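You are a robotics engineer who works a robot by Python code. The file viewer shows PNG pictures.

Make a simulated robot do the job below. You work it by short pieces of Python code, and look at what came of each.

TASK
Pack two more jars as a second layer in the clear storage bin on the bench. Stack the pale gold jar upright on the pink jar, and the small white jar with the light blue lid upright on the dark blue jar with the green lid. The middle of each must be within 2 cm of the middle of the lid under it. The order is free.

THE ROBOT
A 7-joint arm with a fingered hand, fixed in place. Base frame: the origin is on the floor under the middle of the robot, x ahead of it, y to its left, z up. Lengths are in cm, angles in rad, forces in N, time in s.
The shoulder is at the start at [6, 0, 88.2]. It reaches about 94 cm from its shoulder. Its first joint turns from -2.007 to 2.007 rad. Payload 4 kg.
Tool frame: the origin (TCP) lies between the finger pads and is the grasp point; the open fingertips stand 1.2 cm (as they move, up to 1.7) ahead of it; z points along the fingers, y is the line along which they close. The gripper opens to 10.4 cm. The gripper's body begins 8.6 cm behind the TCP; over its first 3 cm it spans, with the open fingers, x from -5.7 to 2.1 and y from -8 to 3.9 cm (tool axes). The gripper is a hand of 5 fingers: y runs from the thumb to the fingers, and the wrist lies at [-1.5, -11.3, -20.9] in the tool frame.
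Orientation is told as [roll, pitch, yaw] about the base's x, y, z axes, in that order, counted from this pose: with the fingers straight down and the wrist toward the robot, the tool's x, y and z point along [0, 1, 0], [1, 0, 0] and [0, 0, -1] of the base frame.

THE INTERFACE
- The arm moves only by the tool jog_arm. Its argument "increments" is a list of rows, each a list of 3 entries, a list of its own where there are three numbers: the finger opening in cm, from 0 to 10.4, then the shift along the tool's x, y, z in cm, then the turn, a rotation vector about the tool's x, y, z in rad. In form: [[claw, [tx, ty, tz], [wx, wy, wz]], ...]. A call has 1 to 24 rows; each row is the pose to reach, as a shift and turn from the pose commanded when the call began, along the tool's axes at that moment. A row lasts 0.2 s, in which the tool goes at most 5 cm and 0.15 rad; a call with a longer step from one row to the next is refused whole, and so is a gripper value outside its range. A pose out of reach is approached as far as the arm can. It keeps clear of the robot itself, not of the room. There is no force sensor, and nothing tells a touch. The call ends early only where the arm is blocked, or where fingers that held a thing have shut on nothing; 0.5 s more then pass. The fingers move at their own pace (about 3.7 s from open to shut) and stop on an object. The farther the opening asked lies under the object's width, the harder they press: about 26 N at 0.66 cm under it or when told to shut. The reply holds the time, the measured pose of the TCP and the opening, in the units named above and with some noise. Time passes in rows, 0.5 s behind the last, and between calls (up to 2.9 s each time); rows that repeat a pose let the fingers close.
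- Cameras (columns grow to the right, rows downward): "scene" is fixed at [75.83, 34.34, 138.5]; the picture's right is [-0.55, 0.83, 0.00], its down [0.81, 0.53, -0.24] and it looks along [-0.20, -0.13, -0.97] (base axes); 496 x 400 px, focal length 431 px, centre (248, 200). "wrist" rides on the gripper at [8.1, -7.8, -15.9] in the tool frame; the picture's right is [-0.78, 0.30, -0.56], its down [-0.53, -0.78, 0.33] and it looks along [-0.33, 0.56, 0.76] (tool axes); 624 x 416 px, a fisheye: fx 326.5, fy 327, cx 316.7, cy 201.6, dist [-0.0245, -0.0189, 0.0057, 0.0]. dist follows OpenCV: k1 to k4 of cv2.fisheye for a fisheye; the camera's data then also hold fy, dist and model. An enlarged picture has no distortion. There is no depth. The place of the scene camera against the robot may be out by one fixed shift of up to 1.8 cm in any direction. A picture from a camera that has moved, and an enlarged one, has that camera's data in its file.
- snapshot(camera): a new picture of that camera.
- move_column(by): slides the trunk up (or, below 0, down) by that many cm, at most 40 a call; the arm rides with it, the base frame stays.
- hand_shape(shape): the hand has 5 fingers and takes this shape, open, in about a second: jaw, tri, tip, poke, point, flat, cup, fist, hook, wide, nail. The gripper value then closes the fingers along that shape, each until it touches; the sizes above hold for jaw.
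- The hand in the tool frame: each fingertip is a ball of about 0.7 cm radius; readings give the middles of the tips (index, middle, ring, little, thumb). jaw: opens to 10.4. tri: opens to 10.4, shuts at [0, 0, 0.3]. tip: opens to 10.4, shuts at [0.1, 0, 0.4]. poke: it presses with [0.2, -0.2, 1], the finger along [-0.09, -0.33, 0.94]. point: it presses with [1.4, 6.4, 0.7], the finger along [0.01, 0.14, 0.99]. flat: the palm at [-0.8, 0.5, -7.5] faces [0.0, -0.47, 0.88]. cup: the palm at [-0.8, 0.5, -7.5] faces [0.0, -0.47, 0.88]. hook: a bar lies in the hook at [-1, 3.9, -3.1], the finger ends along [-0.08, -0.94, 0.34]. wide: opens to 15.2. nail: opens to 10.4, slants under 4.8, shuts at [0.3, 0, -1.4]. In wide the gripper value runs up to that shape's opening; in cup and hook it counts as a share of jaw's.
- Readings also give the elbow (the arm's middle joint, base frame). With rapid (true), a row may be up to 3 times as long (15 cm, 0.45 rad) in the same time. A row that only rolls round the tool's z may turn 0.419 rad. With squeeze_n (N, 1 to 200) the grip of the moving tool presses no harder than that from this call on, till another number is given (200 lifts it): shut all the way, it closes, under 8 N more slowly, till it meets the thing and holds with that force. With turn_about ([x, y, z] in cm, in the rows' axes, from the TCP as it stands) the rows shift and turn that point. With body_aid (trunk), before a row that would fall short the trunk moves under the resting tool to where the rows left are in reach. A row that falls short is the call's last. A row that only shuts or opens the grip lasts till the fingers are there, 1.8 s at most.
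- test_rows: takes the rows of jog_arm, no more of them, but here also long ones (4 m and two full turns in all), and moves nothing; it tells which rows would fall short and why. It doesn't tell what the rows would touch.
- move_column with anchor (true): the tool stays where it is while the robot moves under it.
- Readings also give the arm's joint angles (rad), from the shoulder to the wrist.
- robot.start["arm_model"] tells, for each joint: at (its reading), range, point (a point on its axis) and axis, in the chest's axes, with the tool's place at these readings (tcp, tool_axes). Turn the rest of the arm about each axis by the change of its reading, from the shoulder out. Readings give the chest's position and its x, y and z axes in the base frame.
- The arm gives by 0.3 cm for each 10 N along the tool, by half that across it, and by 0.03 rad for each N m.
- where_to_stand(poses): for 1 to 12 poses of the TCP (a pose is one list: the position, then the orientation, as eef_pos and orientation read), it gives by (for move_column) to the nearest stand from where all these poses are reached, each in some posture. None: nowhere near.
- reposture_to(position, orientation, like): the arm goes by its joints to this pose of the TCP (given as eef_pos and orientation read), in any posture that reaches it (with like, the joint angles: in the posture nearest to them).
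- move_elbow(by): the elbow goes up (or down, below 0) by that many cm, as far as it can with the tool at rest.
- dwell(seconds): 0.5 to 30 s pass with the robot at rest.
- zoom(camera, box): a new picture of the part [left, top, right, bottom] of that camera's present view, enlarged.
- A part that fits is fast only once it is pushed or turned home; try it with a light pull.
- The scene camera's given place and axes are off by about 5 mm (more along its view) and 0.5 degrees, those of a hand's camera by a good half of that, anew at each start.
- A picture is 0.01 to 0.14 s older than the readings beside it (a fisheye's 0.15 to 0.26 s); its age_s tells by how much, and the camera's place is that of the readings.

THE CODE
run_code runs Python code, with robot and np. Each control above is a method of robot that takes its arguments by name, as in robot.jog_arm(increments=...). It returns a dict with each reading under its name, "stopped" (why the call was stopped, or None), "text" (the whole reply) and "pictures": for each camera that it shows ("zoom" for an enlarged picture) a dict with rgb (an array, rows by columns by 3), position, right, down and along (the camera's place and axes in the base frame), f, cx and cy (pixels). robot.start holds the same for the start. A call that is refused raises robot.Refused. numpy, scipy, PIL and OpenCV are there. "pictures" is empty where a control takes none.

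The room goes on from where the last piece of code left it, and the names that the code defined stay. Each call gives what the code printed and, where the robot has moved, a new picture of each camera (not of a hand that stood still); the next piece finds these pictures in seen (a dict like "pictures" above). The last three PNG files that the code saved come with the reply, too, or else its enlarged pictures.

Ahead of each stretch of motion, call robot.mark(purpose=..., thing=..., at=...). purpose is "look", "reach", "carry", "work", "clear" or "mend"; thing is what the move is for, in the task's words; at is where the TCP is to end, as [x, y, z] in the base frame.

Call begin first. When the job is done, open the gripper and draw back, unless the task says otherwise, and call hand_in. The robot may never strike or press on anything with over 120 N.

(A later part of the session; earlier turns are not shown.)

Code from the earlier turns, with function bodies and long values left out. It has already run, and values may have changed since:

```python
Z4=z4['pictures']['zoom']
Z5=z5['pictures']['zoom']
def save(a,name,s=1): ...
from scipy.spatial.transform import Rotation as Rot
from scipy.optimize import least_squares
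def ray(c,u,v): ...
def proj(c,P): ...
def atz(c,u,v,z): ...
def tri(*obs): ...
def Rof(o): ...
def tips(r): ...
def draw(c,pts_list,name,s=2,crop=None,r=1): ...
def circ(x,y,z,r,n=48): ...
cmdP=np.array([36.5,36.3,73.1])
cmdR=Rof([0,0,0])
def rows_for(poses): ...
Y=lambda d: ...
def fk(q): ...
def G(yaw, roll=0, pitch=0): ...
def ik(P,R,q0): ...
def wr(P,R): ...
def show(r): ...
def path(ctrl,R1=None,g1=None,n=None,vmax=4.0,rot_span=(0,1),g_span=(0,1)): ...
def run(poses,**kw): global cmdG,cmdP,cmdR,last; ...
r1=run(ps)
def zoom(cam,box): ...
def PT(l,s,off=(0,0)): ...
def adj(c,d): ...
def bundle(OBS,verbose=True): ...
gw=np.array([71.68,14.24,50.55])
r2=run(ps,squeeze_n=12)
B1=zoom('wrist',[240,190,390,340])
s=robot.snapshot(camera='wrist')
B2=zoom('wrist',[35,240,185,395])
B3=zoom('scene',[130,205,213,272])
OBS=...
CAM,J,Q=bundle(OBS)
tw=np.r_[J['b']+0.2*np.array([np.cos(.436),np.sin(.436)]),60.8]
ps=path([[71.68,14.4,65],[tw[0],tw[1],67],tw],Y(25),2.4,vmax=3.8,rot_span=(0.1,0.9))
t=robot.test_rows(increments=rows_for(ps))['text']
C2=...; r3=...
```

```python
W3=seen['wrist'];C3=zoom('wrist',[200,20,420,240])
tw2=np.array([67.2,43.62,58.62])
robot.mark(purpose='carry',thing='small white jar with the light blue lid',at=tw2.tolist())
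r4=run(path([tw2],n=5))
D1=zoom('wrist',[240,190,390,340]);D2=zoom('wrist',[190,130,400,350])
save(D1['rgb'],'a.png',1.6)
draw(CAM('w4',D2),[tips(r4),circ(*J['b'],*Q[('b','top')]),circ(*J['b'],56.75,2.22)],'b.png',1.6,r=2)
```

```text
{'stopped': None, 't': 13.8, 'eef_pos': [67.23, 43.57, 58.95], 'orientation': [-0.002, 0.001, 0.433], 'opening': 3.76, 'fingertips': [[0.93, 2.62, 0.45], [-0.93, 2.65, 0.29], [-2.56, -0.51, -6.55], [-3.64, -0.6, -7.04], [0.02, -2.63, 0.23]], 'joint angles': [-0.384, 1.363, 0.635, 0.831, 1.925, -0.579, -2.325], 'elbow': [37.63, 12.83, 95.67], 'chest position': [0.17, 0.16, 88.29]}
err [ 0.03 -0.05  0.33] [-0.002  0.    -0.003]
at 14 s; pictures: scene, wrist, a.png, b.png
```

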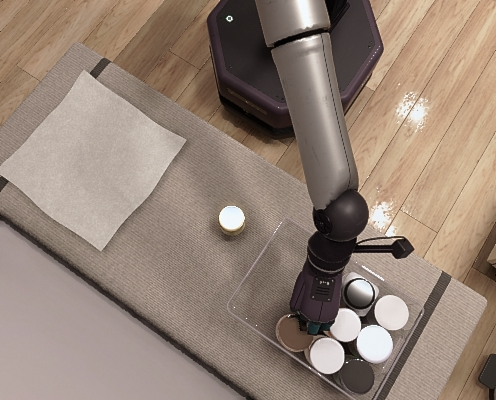

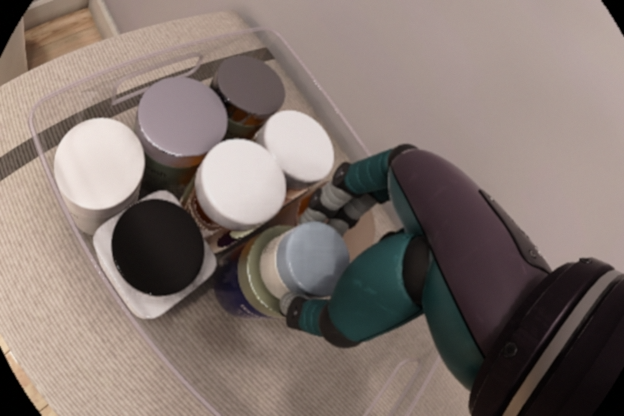

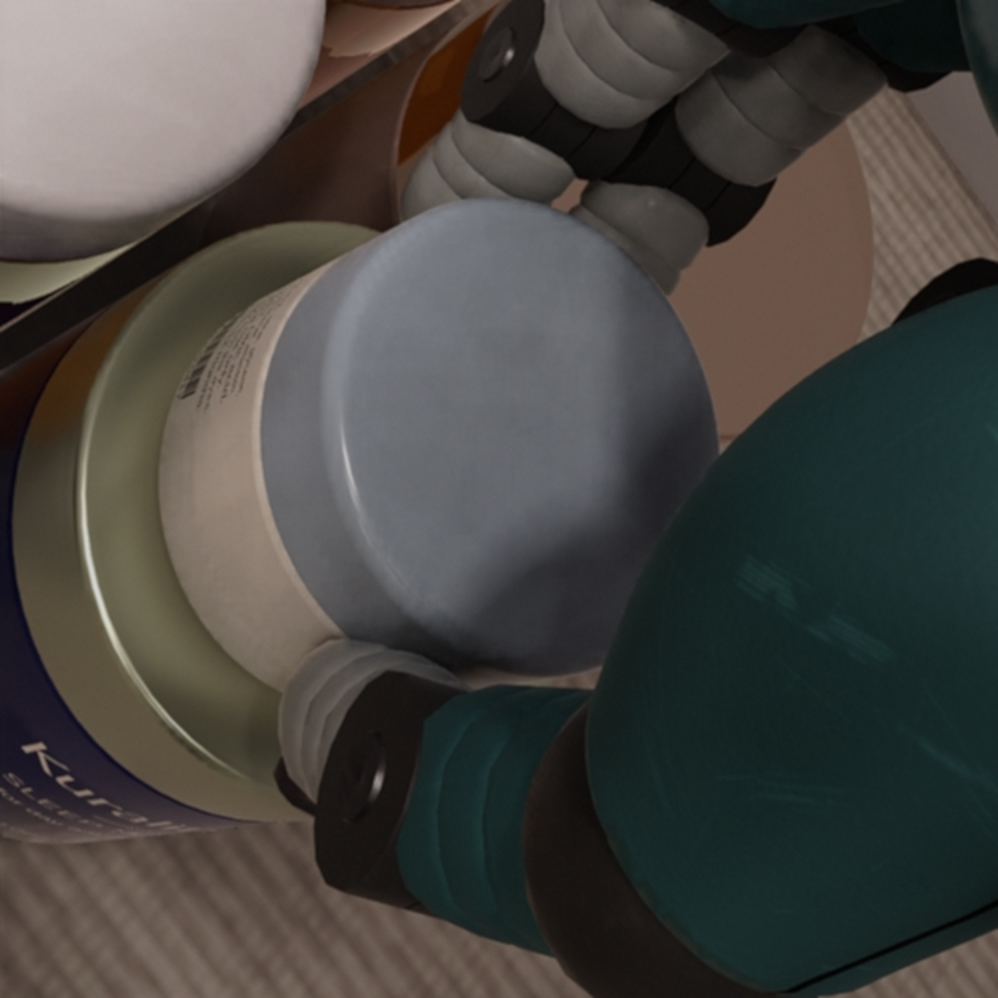

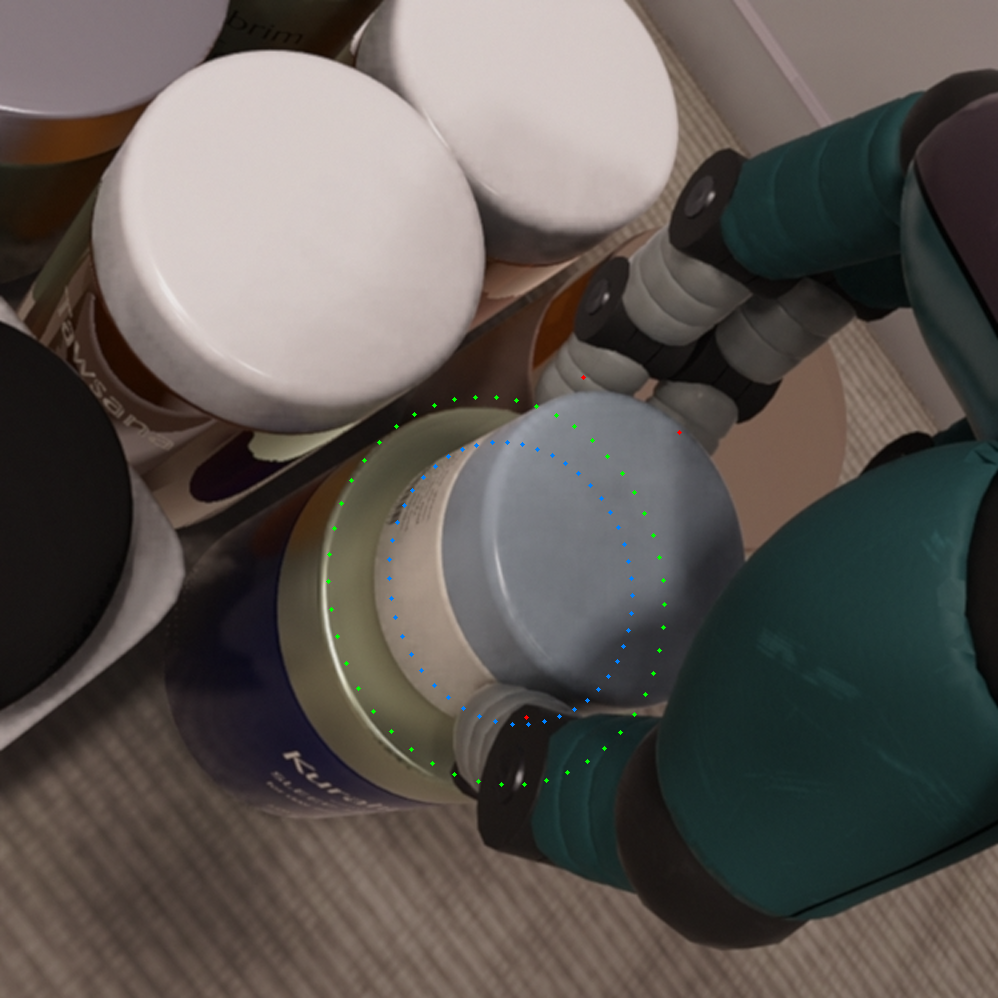

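```python
for yg,o in [(35,(68,20,2)),(35,(65,18,2)),(35,(70,22,2)),(35,(60,20,2)),(35,(75,22,2)),(35,(80,22,2))]:
    R=G(*o);Rg=G(yg,o[1],o[2]);w=wr([73.7,43.7,60],R)
    ps=[(6.5,[67.2,43.6,65],Y(25)),(8,[62.2,21.2,64],Rg),(8,[62.2,21.2,51.7],Rg),(8,[62.2,21.2,66],Rg),(8,[73.7,43.7,66],R),(8,[73.7,43.7,59.7],R),(8,[73.7,43.7,66],R),(8,[62,34,74],R)]
    print(o,np.linalg.norm(w-[6.1,0.1,88.3]).round(1),robot.test_rows(increments=rows_for(ps))['text'].split('\n')[0])
```

```text
(68, 20, 2) 67.9 would fall short: row 5, 6, 7, 8 (row 5: joint 7 at its end (1 is at the shoulder); short by 8.0 cm and 0.192 rad; another posture of the arm reaches the last pose; with body_aid the robot looks for a place from which the rows are in reach)
(65, 18, 2) 68.2 every row is in reach
(70, 22, 2) 67.6 every row is in reach
(60, 20, 2) 67.7 would fall short: row 5, 6, 7, 8 (row 5: joint 7 at its end (1 is at the shoulder); short by 4.9 cm and 0.087 rad; another posture of the arm reaches the last pose; with body_aid the robot looks for a place from which the rows are in reach)
(75, 22, 2) 67.9 every row is in reach
(80, 22, 2) 68.3 every row is in reach
at 14 s; pictures: scene, wrist
```

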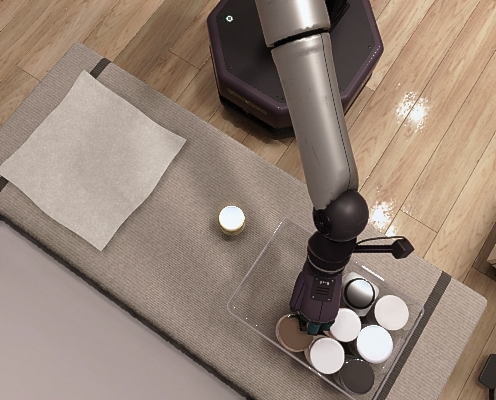

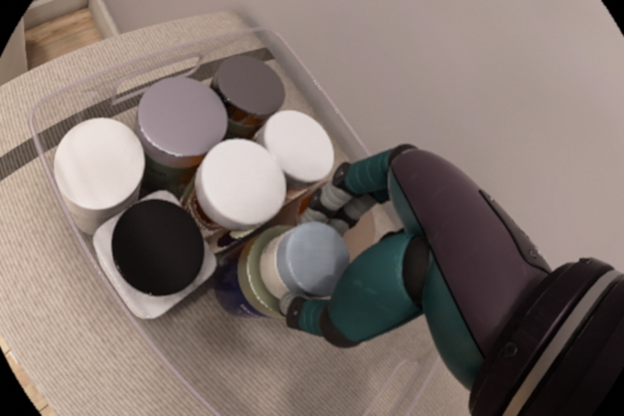

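```python
ch=np.array([0.17,0.16,88.29])
def swiv(q):
    p,r,pts=fk(q);S,E,W=pts[1],pts[3],pts[5];n=(W-S)/np.linalg.norm(W-S)
    up=np.array([0,0,1.])-n*n[2];up/=np.linalg.norm(up);rt=np.cross(n,up);e=E-S
    return np.arctan2(e@rt,e@up)
def iks(P,R,sw,q0):
    def f(q):
        p,r,_=fk(q); return np.r_[p+ch-P,30*Rot.from_matrix(r@R.T).as_rotvec(),10*(swiv(q)-sw),0.02*(q-q0)]
    return least_squares(f,q0).x
print([round(np.degrees(swiv(np.array(x['joint angles'])))) for x in (robot.start,r1,r2,r3,r4)])
q4=np.array(r4['joint angles'])
for o in [(68,20,2),(60,25,2),(60,30,2),(70,30,2),(55,25,0),(50,20,3),(45,20,2),(60,25,8),(45,10,8)]:
    print(o)
    for P,R in [([62.2,21.2,51.7],G(25,o[1],o[2])),([73.7,43.7,65],G(*o)),([73.7,43.7,60],G(*o))]:
        print('   ',[iks(np.array(P),R,np.radians(sw),q4)[3:].round(2).tolist() for sw in (20,40,60)])
```

```text
[12, 22, 15, 36, 36]
(68, 20, 2)
    [[1.52, 0.95, -0.57, -1.39], [1.52, 0.88, -0.76, -1.63], [1.52, 0.77, -0.94, -1.85]]
    [[0.54, 2.97, -0.53, -3.93], [0.54, 2.49, -0.56, -3.77], [0.54, 2.07, -0.63, -3.66]]
    [[0.49, 2.99, -0.48, -3.97], [0.49, 2.51, -0.51, -3.81], [0.49, 2.08, -0.57, -3.7]]
(60, 25, 2)
    [[1.51, 0.98, -0.66, -1.45], [1.51, 0.88, -0.85, -1.66], [1.51, 0.75, -1.02, -1.86]]
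    [[0.63, 2.51, -0.44, -3.44], [0.63, 2.05, -0.52, -3.28], [0.63, 1.67, -0.63, -3.23]]
    [[0.58, 2.49, -0.39, -3.42], [0.58, 2.01, -0.47, -3.26], [0.58, 1.63, -0.56, -3.21]]
(60, 30, 2)
    [[1.49, 1.01, -0.74, -1.5], [1.49, 0.88, -0.94, -1.69], [1.49, 0.73, -1.11, -1.88]]
    [[0.69, 2.25, -0.4, -3.23], [0.69, 1.82, -0.51, -3.11], [0.69, 1.47, -0.62, -3.09]]
    [[0.64, 2.19, -0.36, -3.17], [0.64, 1.76, -0.46, -3.06], [0.64, 1.42, -0.57, -3.05]]
(70, 30, 2)
    [[1.49, 1.01, -0.74, -1.5], [1.49, 0.88, -0.94, -1.69], [1.49, 0.73, -1.11, -1.88]]
    [[0.71, 2.64, -0.33, -3.73], [0.71, 2.09, -0.42, -3.49], [0.71, 1.69, -0.53, -3.41]]
    [[0.67, 2.63, -0.28, -3.73], [0.67, 2.06, -0.36, -3.47], [0.67, 1.65, -0.47, -3.39]]
(55, 25, 0)
    [[1.49, 1.06, -0.64, -1.54], [1.49, 0.95, -0.84, -1.72], [1.49, 0.8, -1.02, -1.91]]
    [[0.55, 2.42, -0.54, -3.3], [0.55, 2.0, -0.62, -3.2], [0.55, 1.63, -0.71, -3.16]]
    [[0.5, 2.39, -0.49, -3.28], [0.5, 1.97, -0.56, -3.18], [0.5, 1.6, -0.65, -3.15]]
(50, 20, 3)
    [[1.53, 0.9, -0.58, -1.35], [1.53, 0.84, -0.77, -1.59], [1.53, 0.74, -0.94, -1.82]]
    [[0.58, 2.44, -0.51, -3.19], [0.58, 2.0, -0.59, -3.08], [0.58, 1.64, -0.69, -3.03]]
    [[0.53, 2.41, -0.46, -3.16], [0.53, 1.97, -0.54, -3.05], [0.53, 1.61, -0.63, -3.02]]
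(45, 20, 2)
    [[1.52, 0.95, -0.57, -1.39], [1.52, 0.88, -0.76, -1.63], [1.52, 0.77, -0.94, -1.85]]
    [[0.52, 2.36, -0.59, -3.06], [0.52, 1.96, -0.67, -2.98], [0.51, 1.6, -0.75, -2.95]]
    [[0.46, 2.33, -0.55, -3.04], [0.46, 1.93, -0.61, -2.96], [0.46, 1.57, -0.69, -2.94]]
(60, 25, 8)
    [[1.57, 0.78, -0.74, -1.23], [1.57, 0.7, -0.9, -1.47], [1.56, 0.58, -1.05, -1.71]]
    [[0.77, 2.38, -0.26, -3.27], [0.77, 1.85, -0.38, -3.05], [0.77, 1.5, -0.51, -3.02]]
    [[0.72, 2.3, -0.21, -3.19], [0.72, 1.77, -0.32, -2.99], [0.72, 1.43, -0.45, -2.98]]
(45, 10, 8)
    [[1.59, 0.51, -0.5, -0.92], [1.59, 0.6, -0.63, -1.32], [1.59, 0.6, -0.77, -1.64]]
    [[0.65, 2.61, -0.41, -3.18], [0.65, 2.12, -0.49, -3.0], [0.65, 1.72, -0.59, -2.92]]
    [[0.6, 2.6, -0.36, -3.17], [0.6, 2.09, -0.43, -2.98], [0.6, 1.69, -0.53, -2.91]]
at 14 s; pictures: none, as the robot has not moved
```

```python
for o in [(y,r_,p) for y in (40,45,50,55) for r_ in (20,25,30) for p in (3,6)]:
    print(o,[iks(np.array([73.6,43.6,z]),G(*o),np.radians(sw),q4)[[3,4,6]].round(2).tolist() for z,sw in ((64,25),(64,40),(60,40))])
# far rim line: scene gives x, wrist views give z
for z in (58.8,59.1,59.4,59.7):
    print(z,'s',[atz(CAM('s',Z4),u/2,v/2,z)[:2].round(2).tolist() for u,v in [(0,327),(340,560)]],
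      'w0',[atz(CAM('w0',Z5),u/1.6,v/1.6,z)[:2].round(2).tolist() for u,v in [(450,5),(990,495)]],
      'w3',[atz(CAM('w3',C2),u/1.6,v/1.6,z)[:2].round(2).tolist() for u,v in [(622,5),(720,145)]])
save(C3['rgb'],'a.png',1.6)
```

```text
(40, 20, 3) [[0.52, 2.13, -2.86], [0.52, 1.85, -2.81], [0.47, 1.82, -2.79]]
(40, 20, 6) [[0.62, 2.01, -2.71], [0.62, 1.72, -2.67], [0.57, 1.69, -2.64]]
(40, 25, 3) [[0.52, 1.99, -2.78], [0.52, 1.72, -2.75], [0.47, 1.69, -2.72]]
(40, 25, 6) [[0.61, 1.87, -2.62], [0.61, 1.6, -2.6], [0.57, 1.56, -2.57]]
(40, 30, 3) [[0.51, 1.87, -2.71], [0.51, 1.6, -2.7], [0.46, 1.58, -2.67]]
(40, 30, 6) [[0.6, 1.74, -2.56], [0.6, 1.49, -2.55], [0.55, 1.45, -2.52]]
(45, 20, 3) [[0.56, 2.2, -2.98], [0.56, 1.9, -2.92], [0.52, 1.88, -2.9]]
(45, 20, 6) [[0.65, 2.09, -2.84], [0.65, 1.79, -2.78], [0.61, 1.75, -2.75]]
(45, 25, 3) [[0.58, 2.03, -2.86], [0.58, 1.75, -2.82], [0.53, 1.72, -2.79]]
(45, 25, 6) [[0.66, 1.9, -2.71], [0.66, 1.63, -2.68], [0.62, 1.58, -2.64]]
(45, 30, 3) [[0.59, 1.88, -2.76], [0.59, 1.61, -2.74], [0.54, 1.57, -2.71]]
(45, 30, 6) [[0.67, 1.74, -2.6], [0.67, 1.49, -2.6], [0.62, 1.44, -2.55]]
(50, 20, 3) [[0.58, 2.31, -3.14], [0.58, 1.99, -3.06], [0.54, 1.96, -3.04]]
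(50, 20, 6) [[0.67, 2.2, -3.02], [0.67, 1.88, -2.93], [0.63, 1.84, -2.9]]
(50, 25, 3) [[0.62, 2.1, -2.98], [0.62, 1.8, -2.93], [0.58, 1.77, -2.9]]
(50, 25, 6) [[0.7, 1.97, -2.83], [0.7, 1.68, -2.78], [0.66, 1.63, -2.74]]
(50, 30, 3) [[0.65, 1.9, -2.84], [0.65, 1.63, -2.81], [0.6, 1.59, -2.77]]
(50, 30, 6) [[0.72, 1.76, -2.68], [0.72, 1.5, -2.66], [0.67, 1.45, -2.61]]
(55, 20, 3) [[0.6, 2.44, -3.33], [0.6, 2.1, -3.22], [0.56, 2.08, -3.22]]
(55, 20, 6) [[0.68, 2.37, -3.24], [0.68, 2.01, -3.12], [0.64, 1.98, -3.1]]
(55, 25, 3) [[0.65, 2.2, -3.14], [0.65, 1.88, -3.06], [0.61, 1.85, -3.03]]
(55, 25, 6) [[0.72, 2.08, -3.01], [0.72, 1.77, -2.93], [0.68, 1.71, -2.88]]
(55, 30, 3) [[0.69, 1.96, -2.95], [0.69, 1.68, -2.91], [0.65, 1.63, -2.86]]
(55, 30, 6) [[0.75, 1.81, -2.78], [0.75, 1.55, -2.76], [0.71, 1.48, -2.7]]
58.8 s [[77.38, 38.64], [77.33, 45.3]] w0 [[77.86, 52.15], [77.84, 39.15]] w3 [[77.51, 50.68], [77.52, 47.18]]
59.1 s [[77.37, 38.62], [77.32, 45.25]] w0 [[77.37, 52.07], [77.35, 39.2]] w3 [[77.17, 50.63], [77.18, 47.19]]
59.4 s [[77.36, 38.6], [77.32, 45.21]] w0 [[76.89, 52.0], [76.87, 39.26]] w3 [[76.83, 50.59], [76.84, 47.2]]
59.7 s [[77.35, 38.58], [77.31, 45.17]] w0 [[76.4, 51.92], [76.39, 39.31]] w3 [[76.5, 50.54], [76.51, 47.21]]
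at 14 s; pictures: a.png
```

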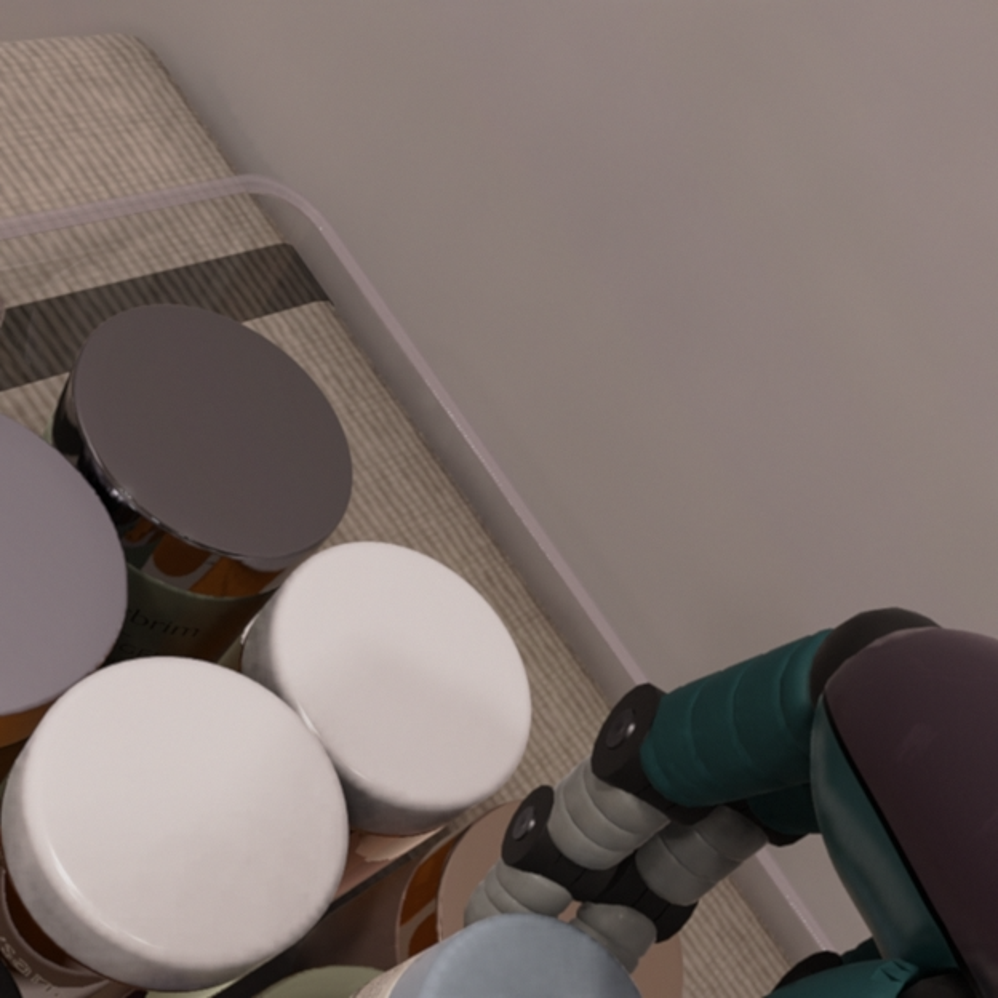

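```python
up=cmdP+[0,0,5.4]
robot.mark(purpose='clear',thing='small white jar with the light blue lid',at=up.tolist())
ps=[(6.4,cmdP.copy(),cmdR)];cmdG=6.4
ps+=path([up],None,7.0,n=4)
r5=run(ps)
E1=zoom('wrist',[190,190,360,360])
draw(CAM('w5',E1),[circ(*J['b'],*Q[('b','top')]),circ(*J['b'],60.05,2.2),circ(*J['p'],*Q[('p','top')])],'a.png',1.6,r=2)
Rg=G(25,26,6);off=np.array([0,-0.2,0.33])
gg=np.r_[J['g'],51.65]-Rg@off+[0,0.05,-0.05];print(gg)
ps=path([[66.5,40,65.5],[gg[0],gg[1],66.5],gg+[0,0,5],gg],Rg,8.0,vmax=3.8,rot_span=(0.05,0.72),g_span=(0,0.4))
print(np.array([p[1] for p in ps]).round(1))
print(robot.test_rows(increments=rows_for(ps))['text'])
```

```text
{'stopped': None, 't': 16.1, 'eef_pos': [67.11, 43.49, 63.99], 'orientation': [-0.004, 0.001, 0.433], 'opening': 6.84, 'fingertips': [[0.84, 4.16, 0.37], [-0.82, 4.16, 0.39], [-2.41, -0.7, -5.47], [-3.64, -0.85, -6.16], [0.07, -4.29, 0.3]], 'joint angles': [-0.365, 1.272, 0.667, 0.869, 1.974, -0.641, -2.37], 'elbow': [37.01, 12.2, 98.57], 'chest position': [0.18, 0.16, 88.32]}
err [-0.09 -0.13 -0.03] [-0.004 -0.001 -0.003]
[62.26873067 21.47087334 51.91588291]
[[67.1 43.2 64.2]
 [66.8 41.8 64.6]
 [66.4 39.7 65.1]
 [65.8 37.  65.5]
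 [65.1 33.9 65.8]
 [64.3 30.4 66. ]
 [63.5 26.8 65.9]
 [62.7 23.3 64.9]
 [62.3 21.5 62.1]
 [62.3 21.5 58.8]
 [62.3 21.5 56. ]
 [62.3 21.5 53.8]
 [62.3 21.5 52.4]
 [62.3 21.5 51.9]]
every row is in reach
fingertips at the last pose, as now bent (base frame): [[65.9, 23.8, 51.7], [66.5, 22.3, 52.5], [61.0, 21.1, 57.9], [61.1, 20.3, 59.0], [58.5, 19.5, 51.3]]
at 16 s; pictures: scene, wrist, a.png
```

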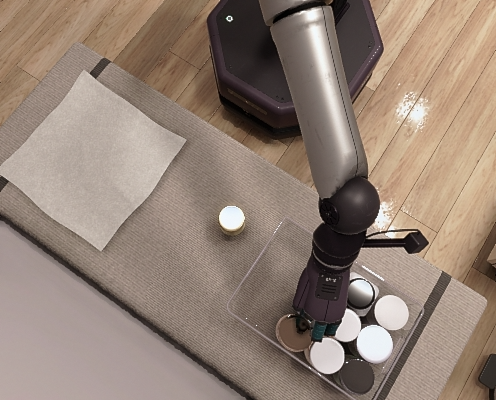

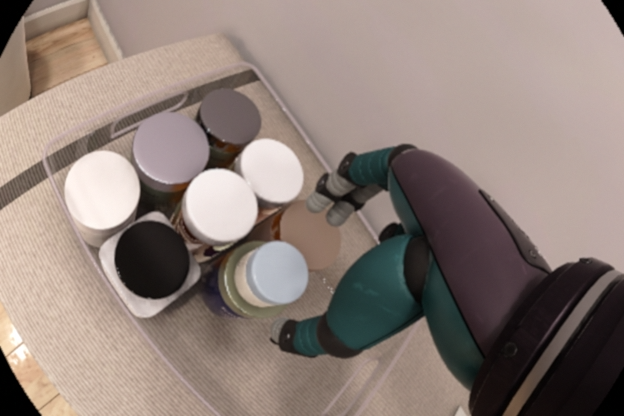

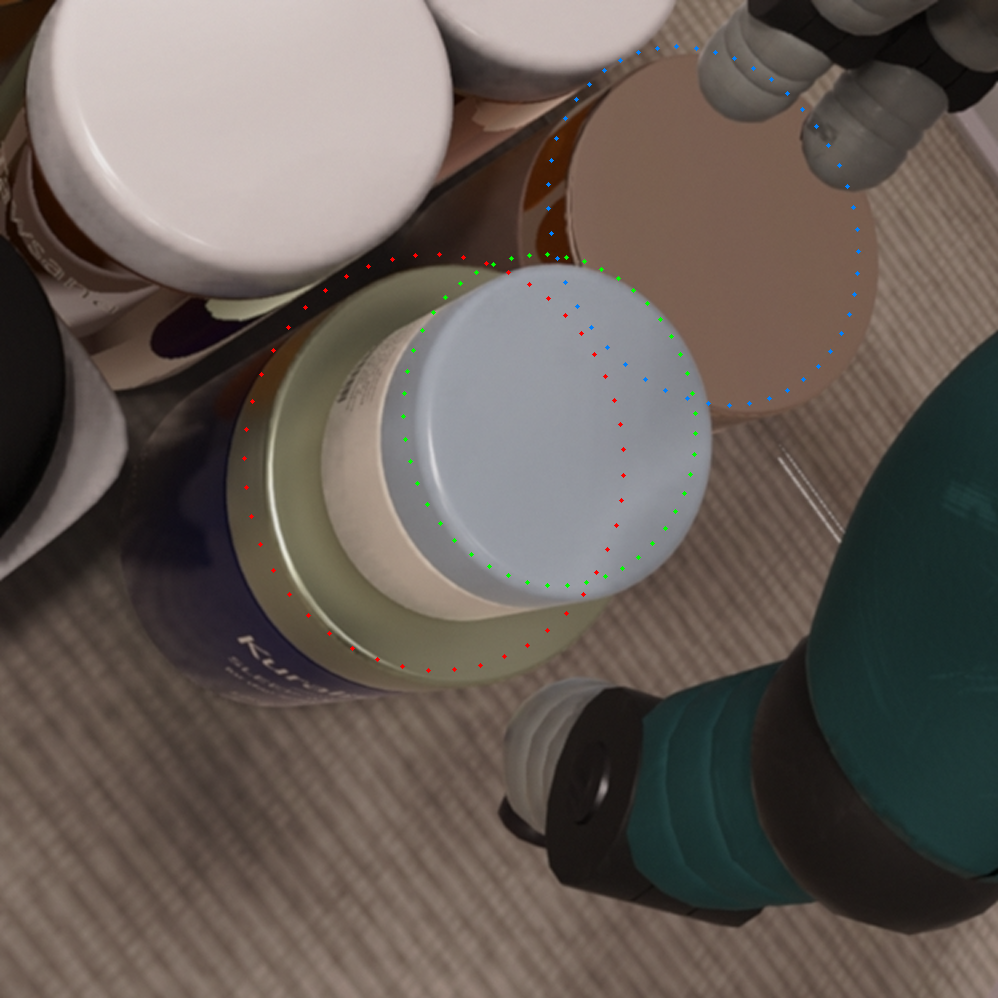

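```python
E2=zoom('wrist',[190,190,360,360])
print(E1['position'],E1['along'],E2['position'],E2['along'])
draw(CAM('w5',E2),[circ(*J['b'],*Q[('b','top')]),circ(*J['b'],60.05,2.2),circ(*J['p'],*Q[('p','top')])],'a.png',1.6,r=2)
robot.mark(purpose='reach',thing='pale gold jar',at=gg.round(2).tolist())
ps=path([[66.5,40,65.5],[gg[0],gg[1],66.5],gg+[0,0,2.5],gg],Rg,8.0,n=16,rot_span=(0.05,0.75),g_span=(0,0.4))
t=robot.test_rows(increments=rows_for(ps))['text'];print(t)
if t.startswith('every'):
    r6=run(ps)
    F1=zoom('wrist',[210,160,400,350])
    draw(CAM('w6',F1),[tips(r6),circ(*J['g'],*Q[('g','top')]),circ(*J['g'],*Q[('g','bot')])],'b.png',1.6,r=2)
    print(tips(r6).round(2))
```

```text
[56.66 47.47 80.04] [ 0.6432 -0.0738 -0.7621] [56.66 47.47 80.04] [ 0.6432 -0.0738 -0.7621]
every row is in reach
fingertips at the last pose, as now bent (base frame): [[65.9, 23.8, 51.7], [66.5, 22.3, 52.5], [61.0, 21.1, 57.9], [61.1, 20.3, 59.0], [58.5, 19.5, 51.3]]
{'stopped': None, 't': 19.8, 'eef_pos': [62.32, 21.39, 52.09], 'orientation': [-0.453, -0.107, 0.434], 'opening': 7.85, 'fingertips': [[0.93, 4.62, 0.32], [-0.83, 4.69, 0.41], [-2.41, -0.7, -5.47], [-3.64, -0.85, -6.16], [0.03, -4.82, 0.37]], 'joint angles': [-0.344, 1.176, 0.222, 1.552, 0.885, -0.654, -1.223], 'elbow': [36.47, 10.82, 101.52], 'chest position': [0.1, 0.21, 88.19]}
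err [ 0.05 -0.08  0.17] [ 0.002 -0.002 -0.002]
[[66.26 23.98 51.89]
 [66.94 22.51 52.59]
 [61.01 21.04 57.95]
 [61.1  20.19 59.09]
 [58.06 19.27 51.23]]
at 20 s; pictures: scene, wrist, a.png, b.png
```

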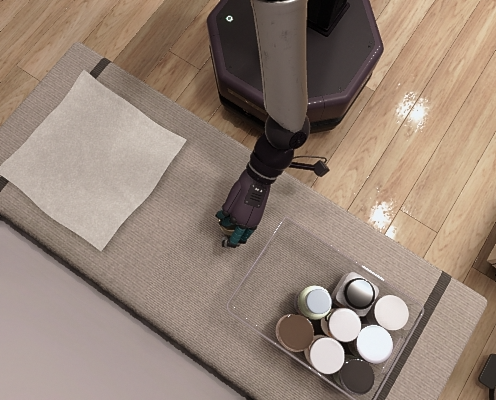

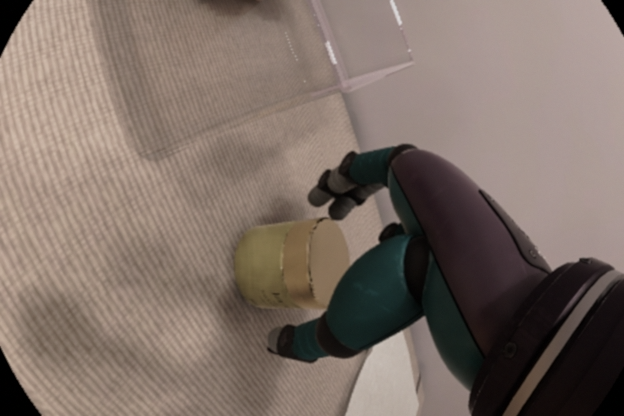

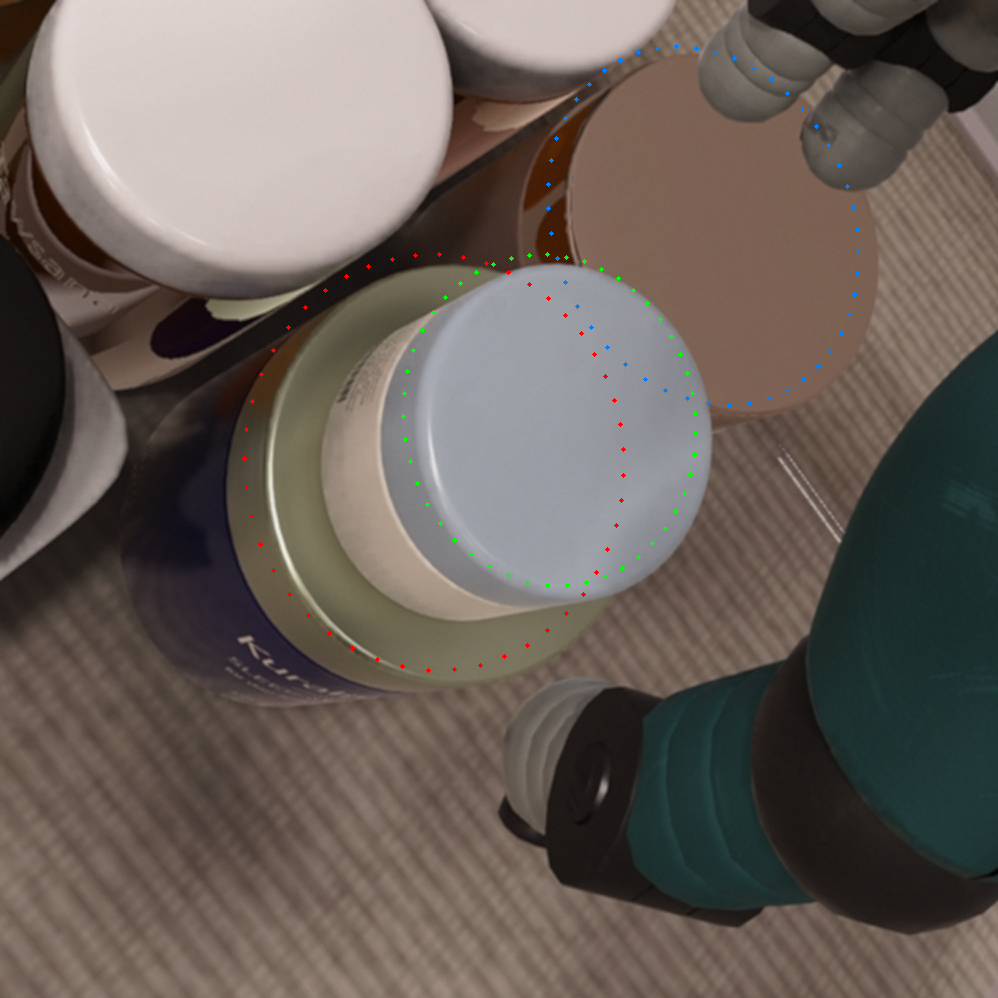

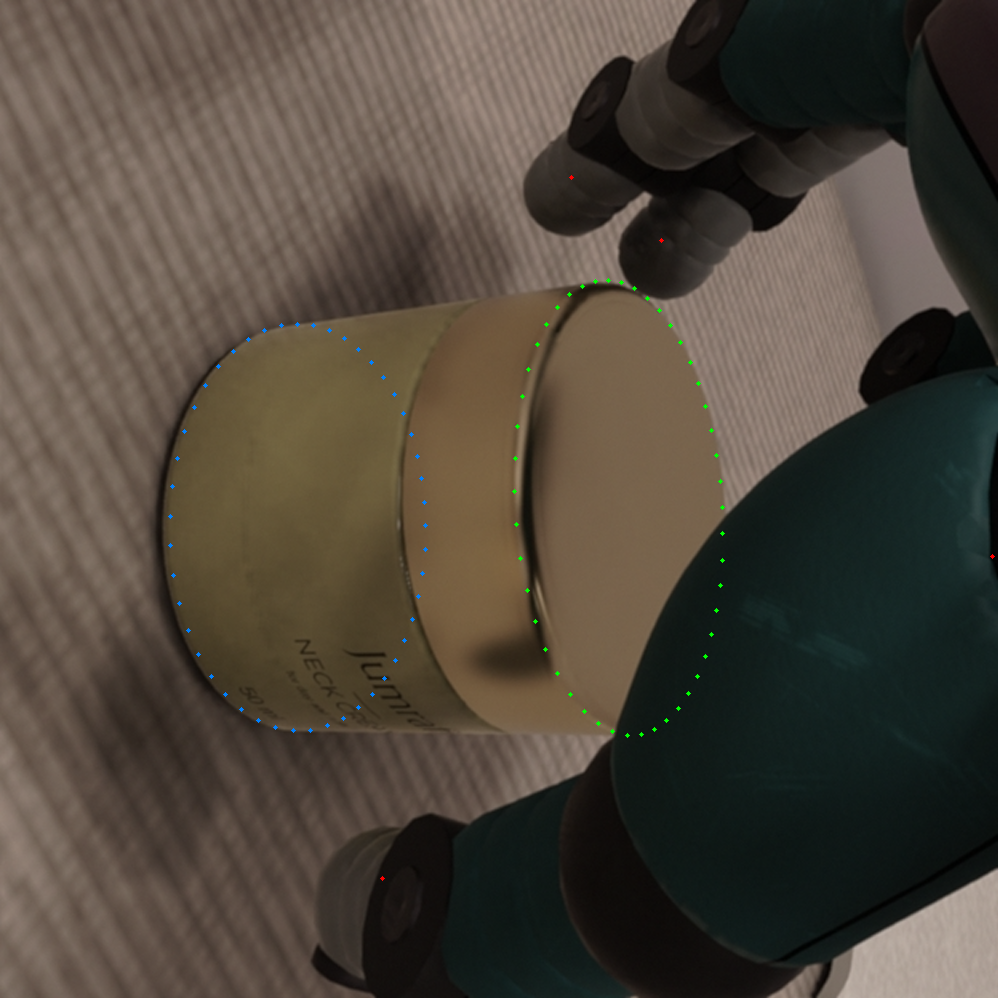

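```python
r7=run([(3.4,cmdP.copy(),cmdR)],squeeze_n=14)
F2=zoom('wrist',[210,160,400,350])
draw(CAM('w6',F2),[tips(r7),circ(*J['g'],*Q[('g','top')]),circ(*J['g'],*Q[('g','bot')])],'a.png',1.6,r=2)
print(tips(r7).round(2))
Zt2=zoom('scene',[262,282,350,353])
draw(CAM('s',Zt2),[circ(*J['b'],*Q[('b','top')]),circ(*J['b'],60.05,2.2),circ(*J['p'],*Q[('p','top')])],'b.png',2.5,r=2)
Rp=G(47,26,6)
Rz=Rp@Rg.T
tg=np.r_[J['p']+[-0.15,0],0]+Rz@(gg-np.r_[J['g'],0])+[0,0,8.25];print(tg)
hv=tg+[0,0,3.3]
ps=path([[gg[0],gg[1],66.5],[69,33,67.5],[hv[0],hv[1],67.5],hv],Rp,3.4,n=18,rot_span=(0.2,0.9))
print(np.array([p[1] for p in ps]).round(1))
print(robot.test_rows(increments=rows_for(ps+[(3.4,tg,Rp)]))['text'])
q=np.array(r7['joint angles'])
for g,P,R in ps[6::2]:
    q=iks(P,R,np.radians(30),q);print(q.round(2))
```

```text
{'stopped': None, 't': 21.4, 'eef_pos': [62.34, 21.39, 52.07], 'orientation': [-0.453, -0.105, 0.434], 'opening': 4.56, 'fingertips': [[0.83, 2.85, 0.29], [-0.93, 2.92, 0.34], [-2.56, -0.74, -6.21], [-3.6, -0.72, -6.79], [-0.06, -3.31, 0.32]], 'joint angles': [-0.344, 1.176, 0.222, 1.552, 0.885, -0.654, -1.223], 'elbow': [36.47, 10.82, 101.52], 'chest position': [0.11, 0.21, 88.19]}
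err [ 0.07 -0.08  0.15] [ 0.001  0.    -0.002]
[[64.71 23.17 51.75]
 [65.38 21.71 52.48]
 [60.86 21.16 58.66]
 [61.07 20.51 59.63]
 [59.46 19.84 51.46]]
[73.52043226 43.74949609 60.16588291]
[[62.3 21.5 52.3]
 [62.3 21.5 53.2]
 [62.3 21.5 54.8]
 [62.4 21.7 56.8]
 [62.5 22.  59.2]
 [62.9 22.5 61.8]
 [63.5 23.6 64.5]
 [64.7 25.6 66.5]
 [66.3 28.3 67.1]
 [67.8 31.1 67.3]
 [69.2 33.9 67.4]
 [70.5 36.6 67.5]
 [71.6 39.1 67.5]
 [72.5 41.3 67.1]
 [73.1 42.9 66.1]
 [73.4 43.6 64.8]
 [73.5 43.7 63.8]
 [73.5 43.7 63.5]]
every row is in reach
fingertips at the last pose, as now bent (base frame): [[75.1, 46.3, 59.8], [76.3, 45.2, 60.6], [72.3, 43.0, 66.8], [72.7, 42.4, 67.8], [71.4, 41.2, 59.7]]
[-0.08  1.    0.63  1.6   1.08 -0.73 -1.74]
[-0.15  1.02  0.63  1.45  1.23 -0.66 -1.97]
[-0.25  1.1   0.59  1.22  1.39 -0.59 -2.2 ]
[-0.36  1.19  0.57  0.98  1.6  -0.54 -2.47]
[-0.44  1.31  0.54  0.76  1.77 -0.53 -2.69]
[-0.47  1.37  0.53  0.68  1.79 -0.52 -2.71]
at 21 s; pictures: scene, wrist, a.png, b.png
```

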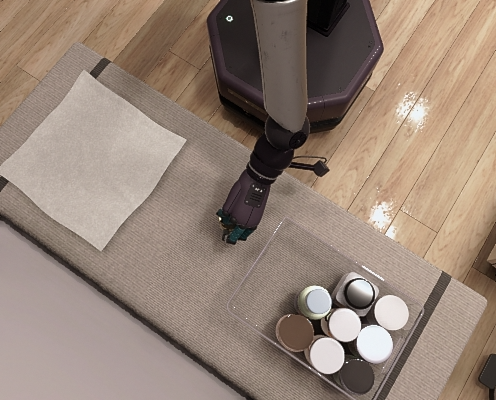

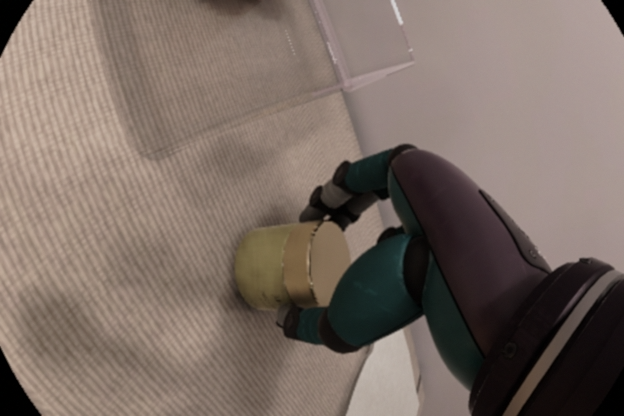

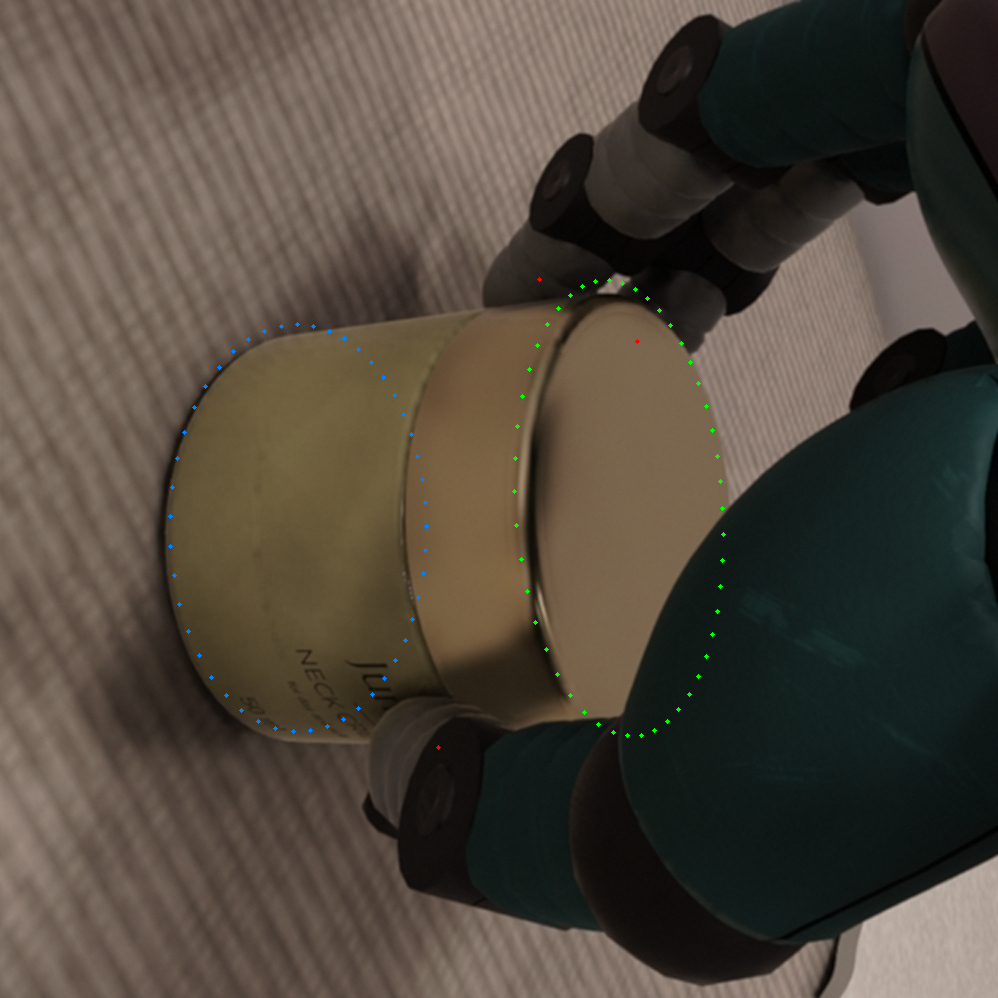

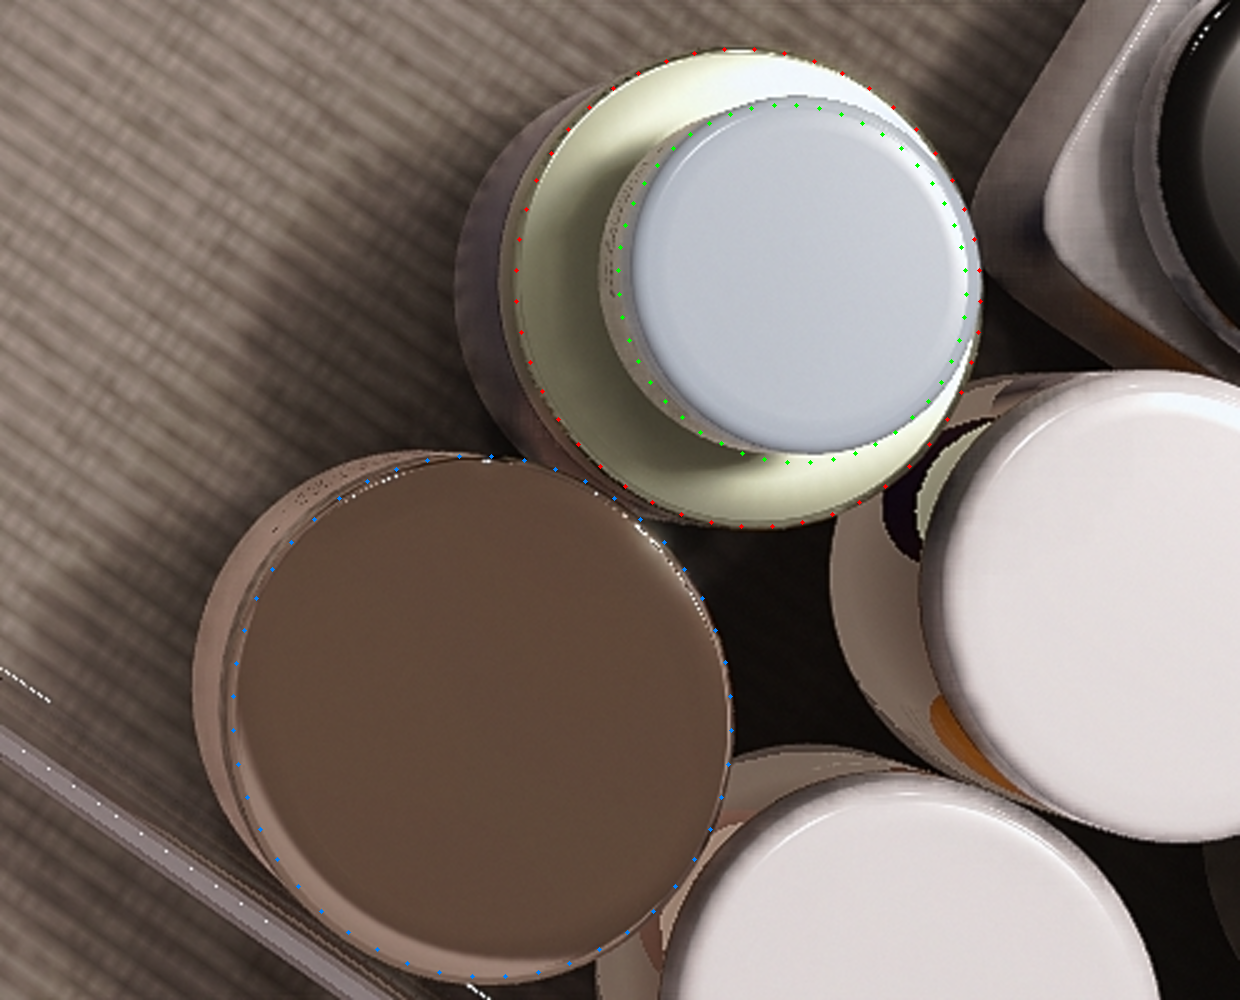

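```python
tg=np.array([73.62,43.83,60.15]);hv=tg+[0,0,3.0]
robot.mark(purpose='carry',thing='pale gold jar',at=tg.tolist())
ps=path([[gg[0],gg[1],66.5],[69,33,67.2],[hv[0],hv[1],67.2],hv],Rp,3.4,n=18,rot_span=(0.2,0.9))
t=robot.test_rows(increments=rows_for(ps))['text'];print(t)
if t.startswith('every'):
    r8=run(ps)
    print(tips(r8).round(2))
    H1=zoom('wrist',[210,160,400,350]);H2=zoom('wrist',[150,140,390,380])
    save(H1['rgb'],'a.png',1.6)
    draw(CAM('w8',H2),[tips(r8),circ(*J['p'],*Q[('p','top')]),circ(66.95,43.6,60.05,2.2),circ(*J['p'],59.75,2.7)],'b.png',1.6,r=2)
    H3=zoom('scene',[255,275,365,365])
    draw(CAM('s',H3),[tips(r8),circ(*J['p'],*Q[('p','top')]),circ(*J['p'],64.7,2.7)],'c.png',2.2,r=2)
```

```text
every row is in reach
fingertips at the last pose, as now bent (base frame): [[75.2, 46.3, 62.8], [76.4, 45.2, 63.6], [72.4, 43.0, 69.8], [72.8, 42.5, 70.8], [71.5, 41.3, 62.6]]
{'stopped': None, 't': 26.1, 'eef_pos': [73.64, 43.67, 63.25], 'orientation': [-0.455, -0.106, 0.82], 'opening': 4.53, 'fingertips': [[0.83, 2.85, 0.29], [-0.93, 2.92, 0.34], [-2.46, -0.48, -6.56], [-3.71, -0.59, -6.97], [-0.06, -3.31, 0.32]], 'joint angles': [-0.475, 1.367, 0.504, 0.688, 1.798, -0.504, -2.693], 'elbow': [36.66, 15.62, 95.53], 'chest position': [0.14, 0.26, 88.19]}
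err [ 0.02 -0.16  0.1 ] [ 0.    -0.002 -0.   ]
[[75.17 46.21 62.93]
 [76.33 45.11 63.66]
 [72.32 43.24 70.13]
 [72.87 42.45 71.03]
 [71.56 41.15 62.64]]
at 26 s; pictures: scene, wrist, a.png, b.png, c.png
```

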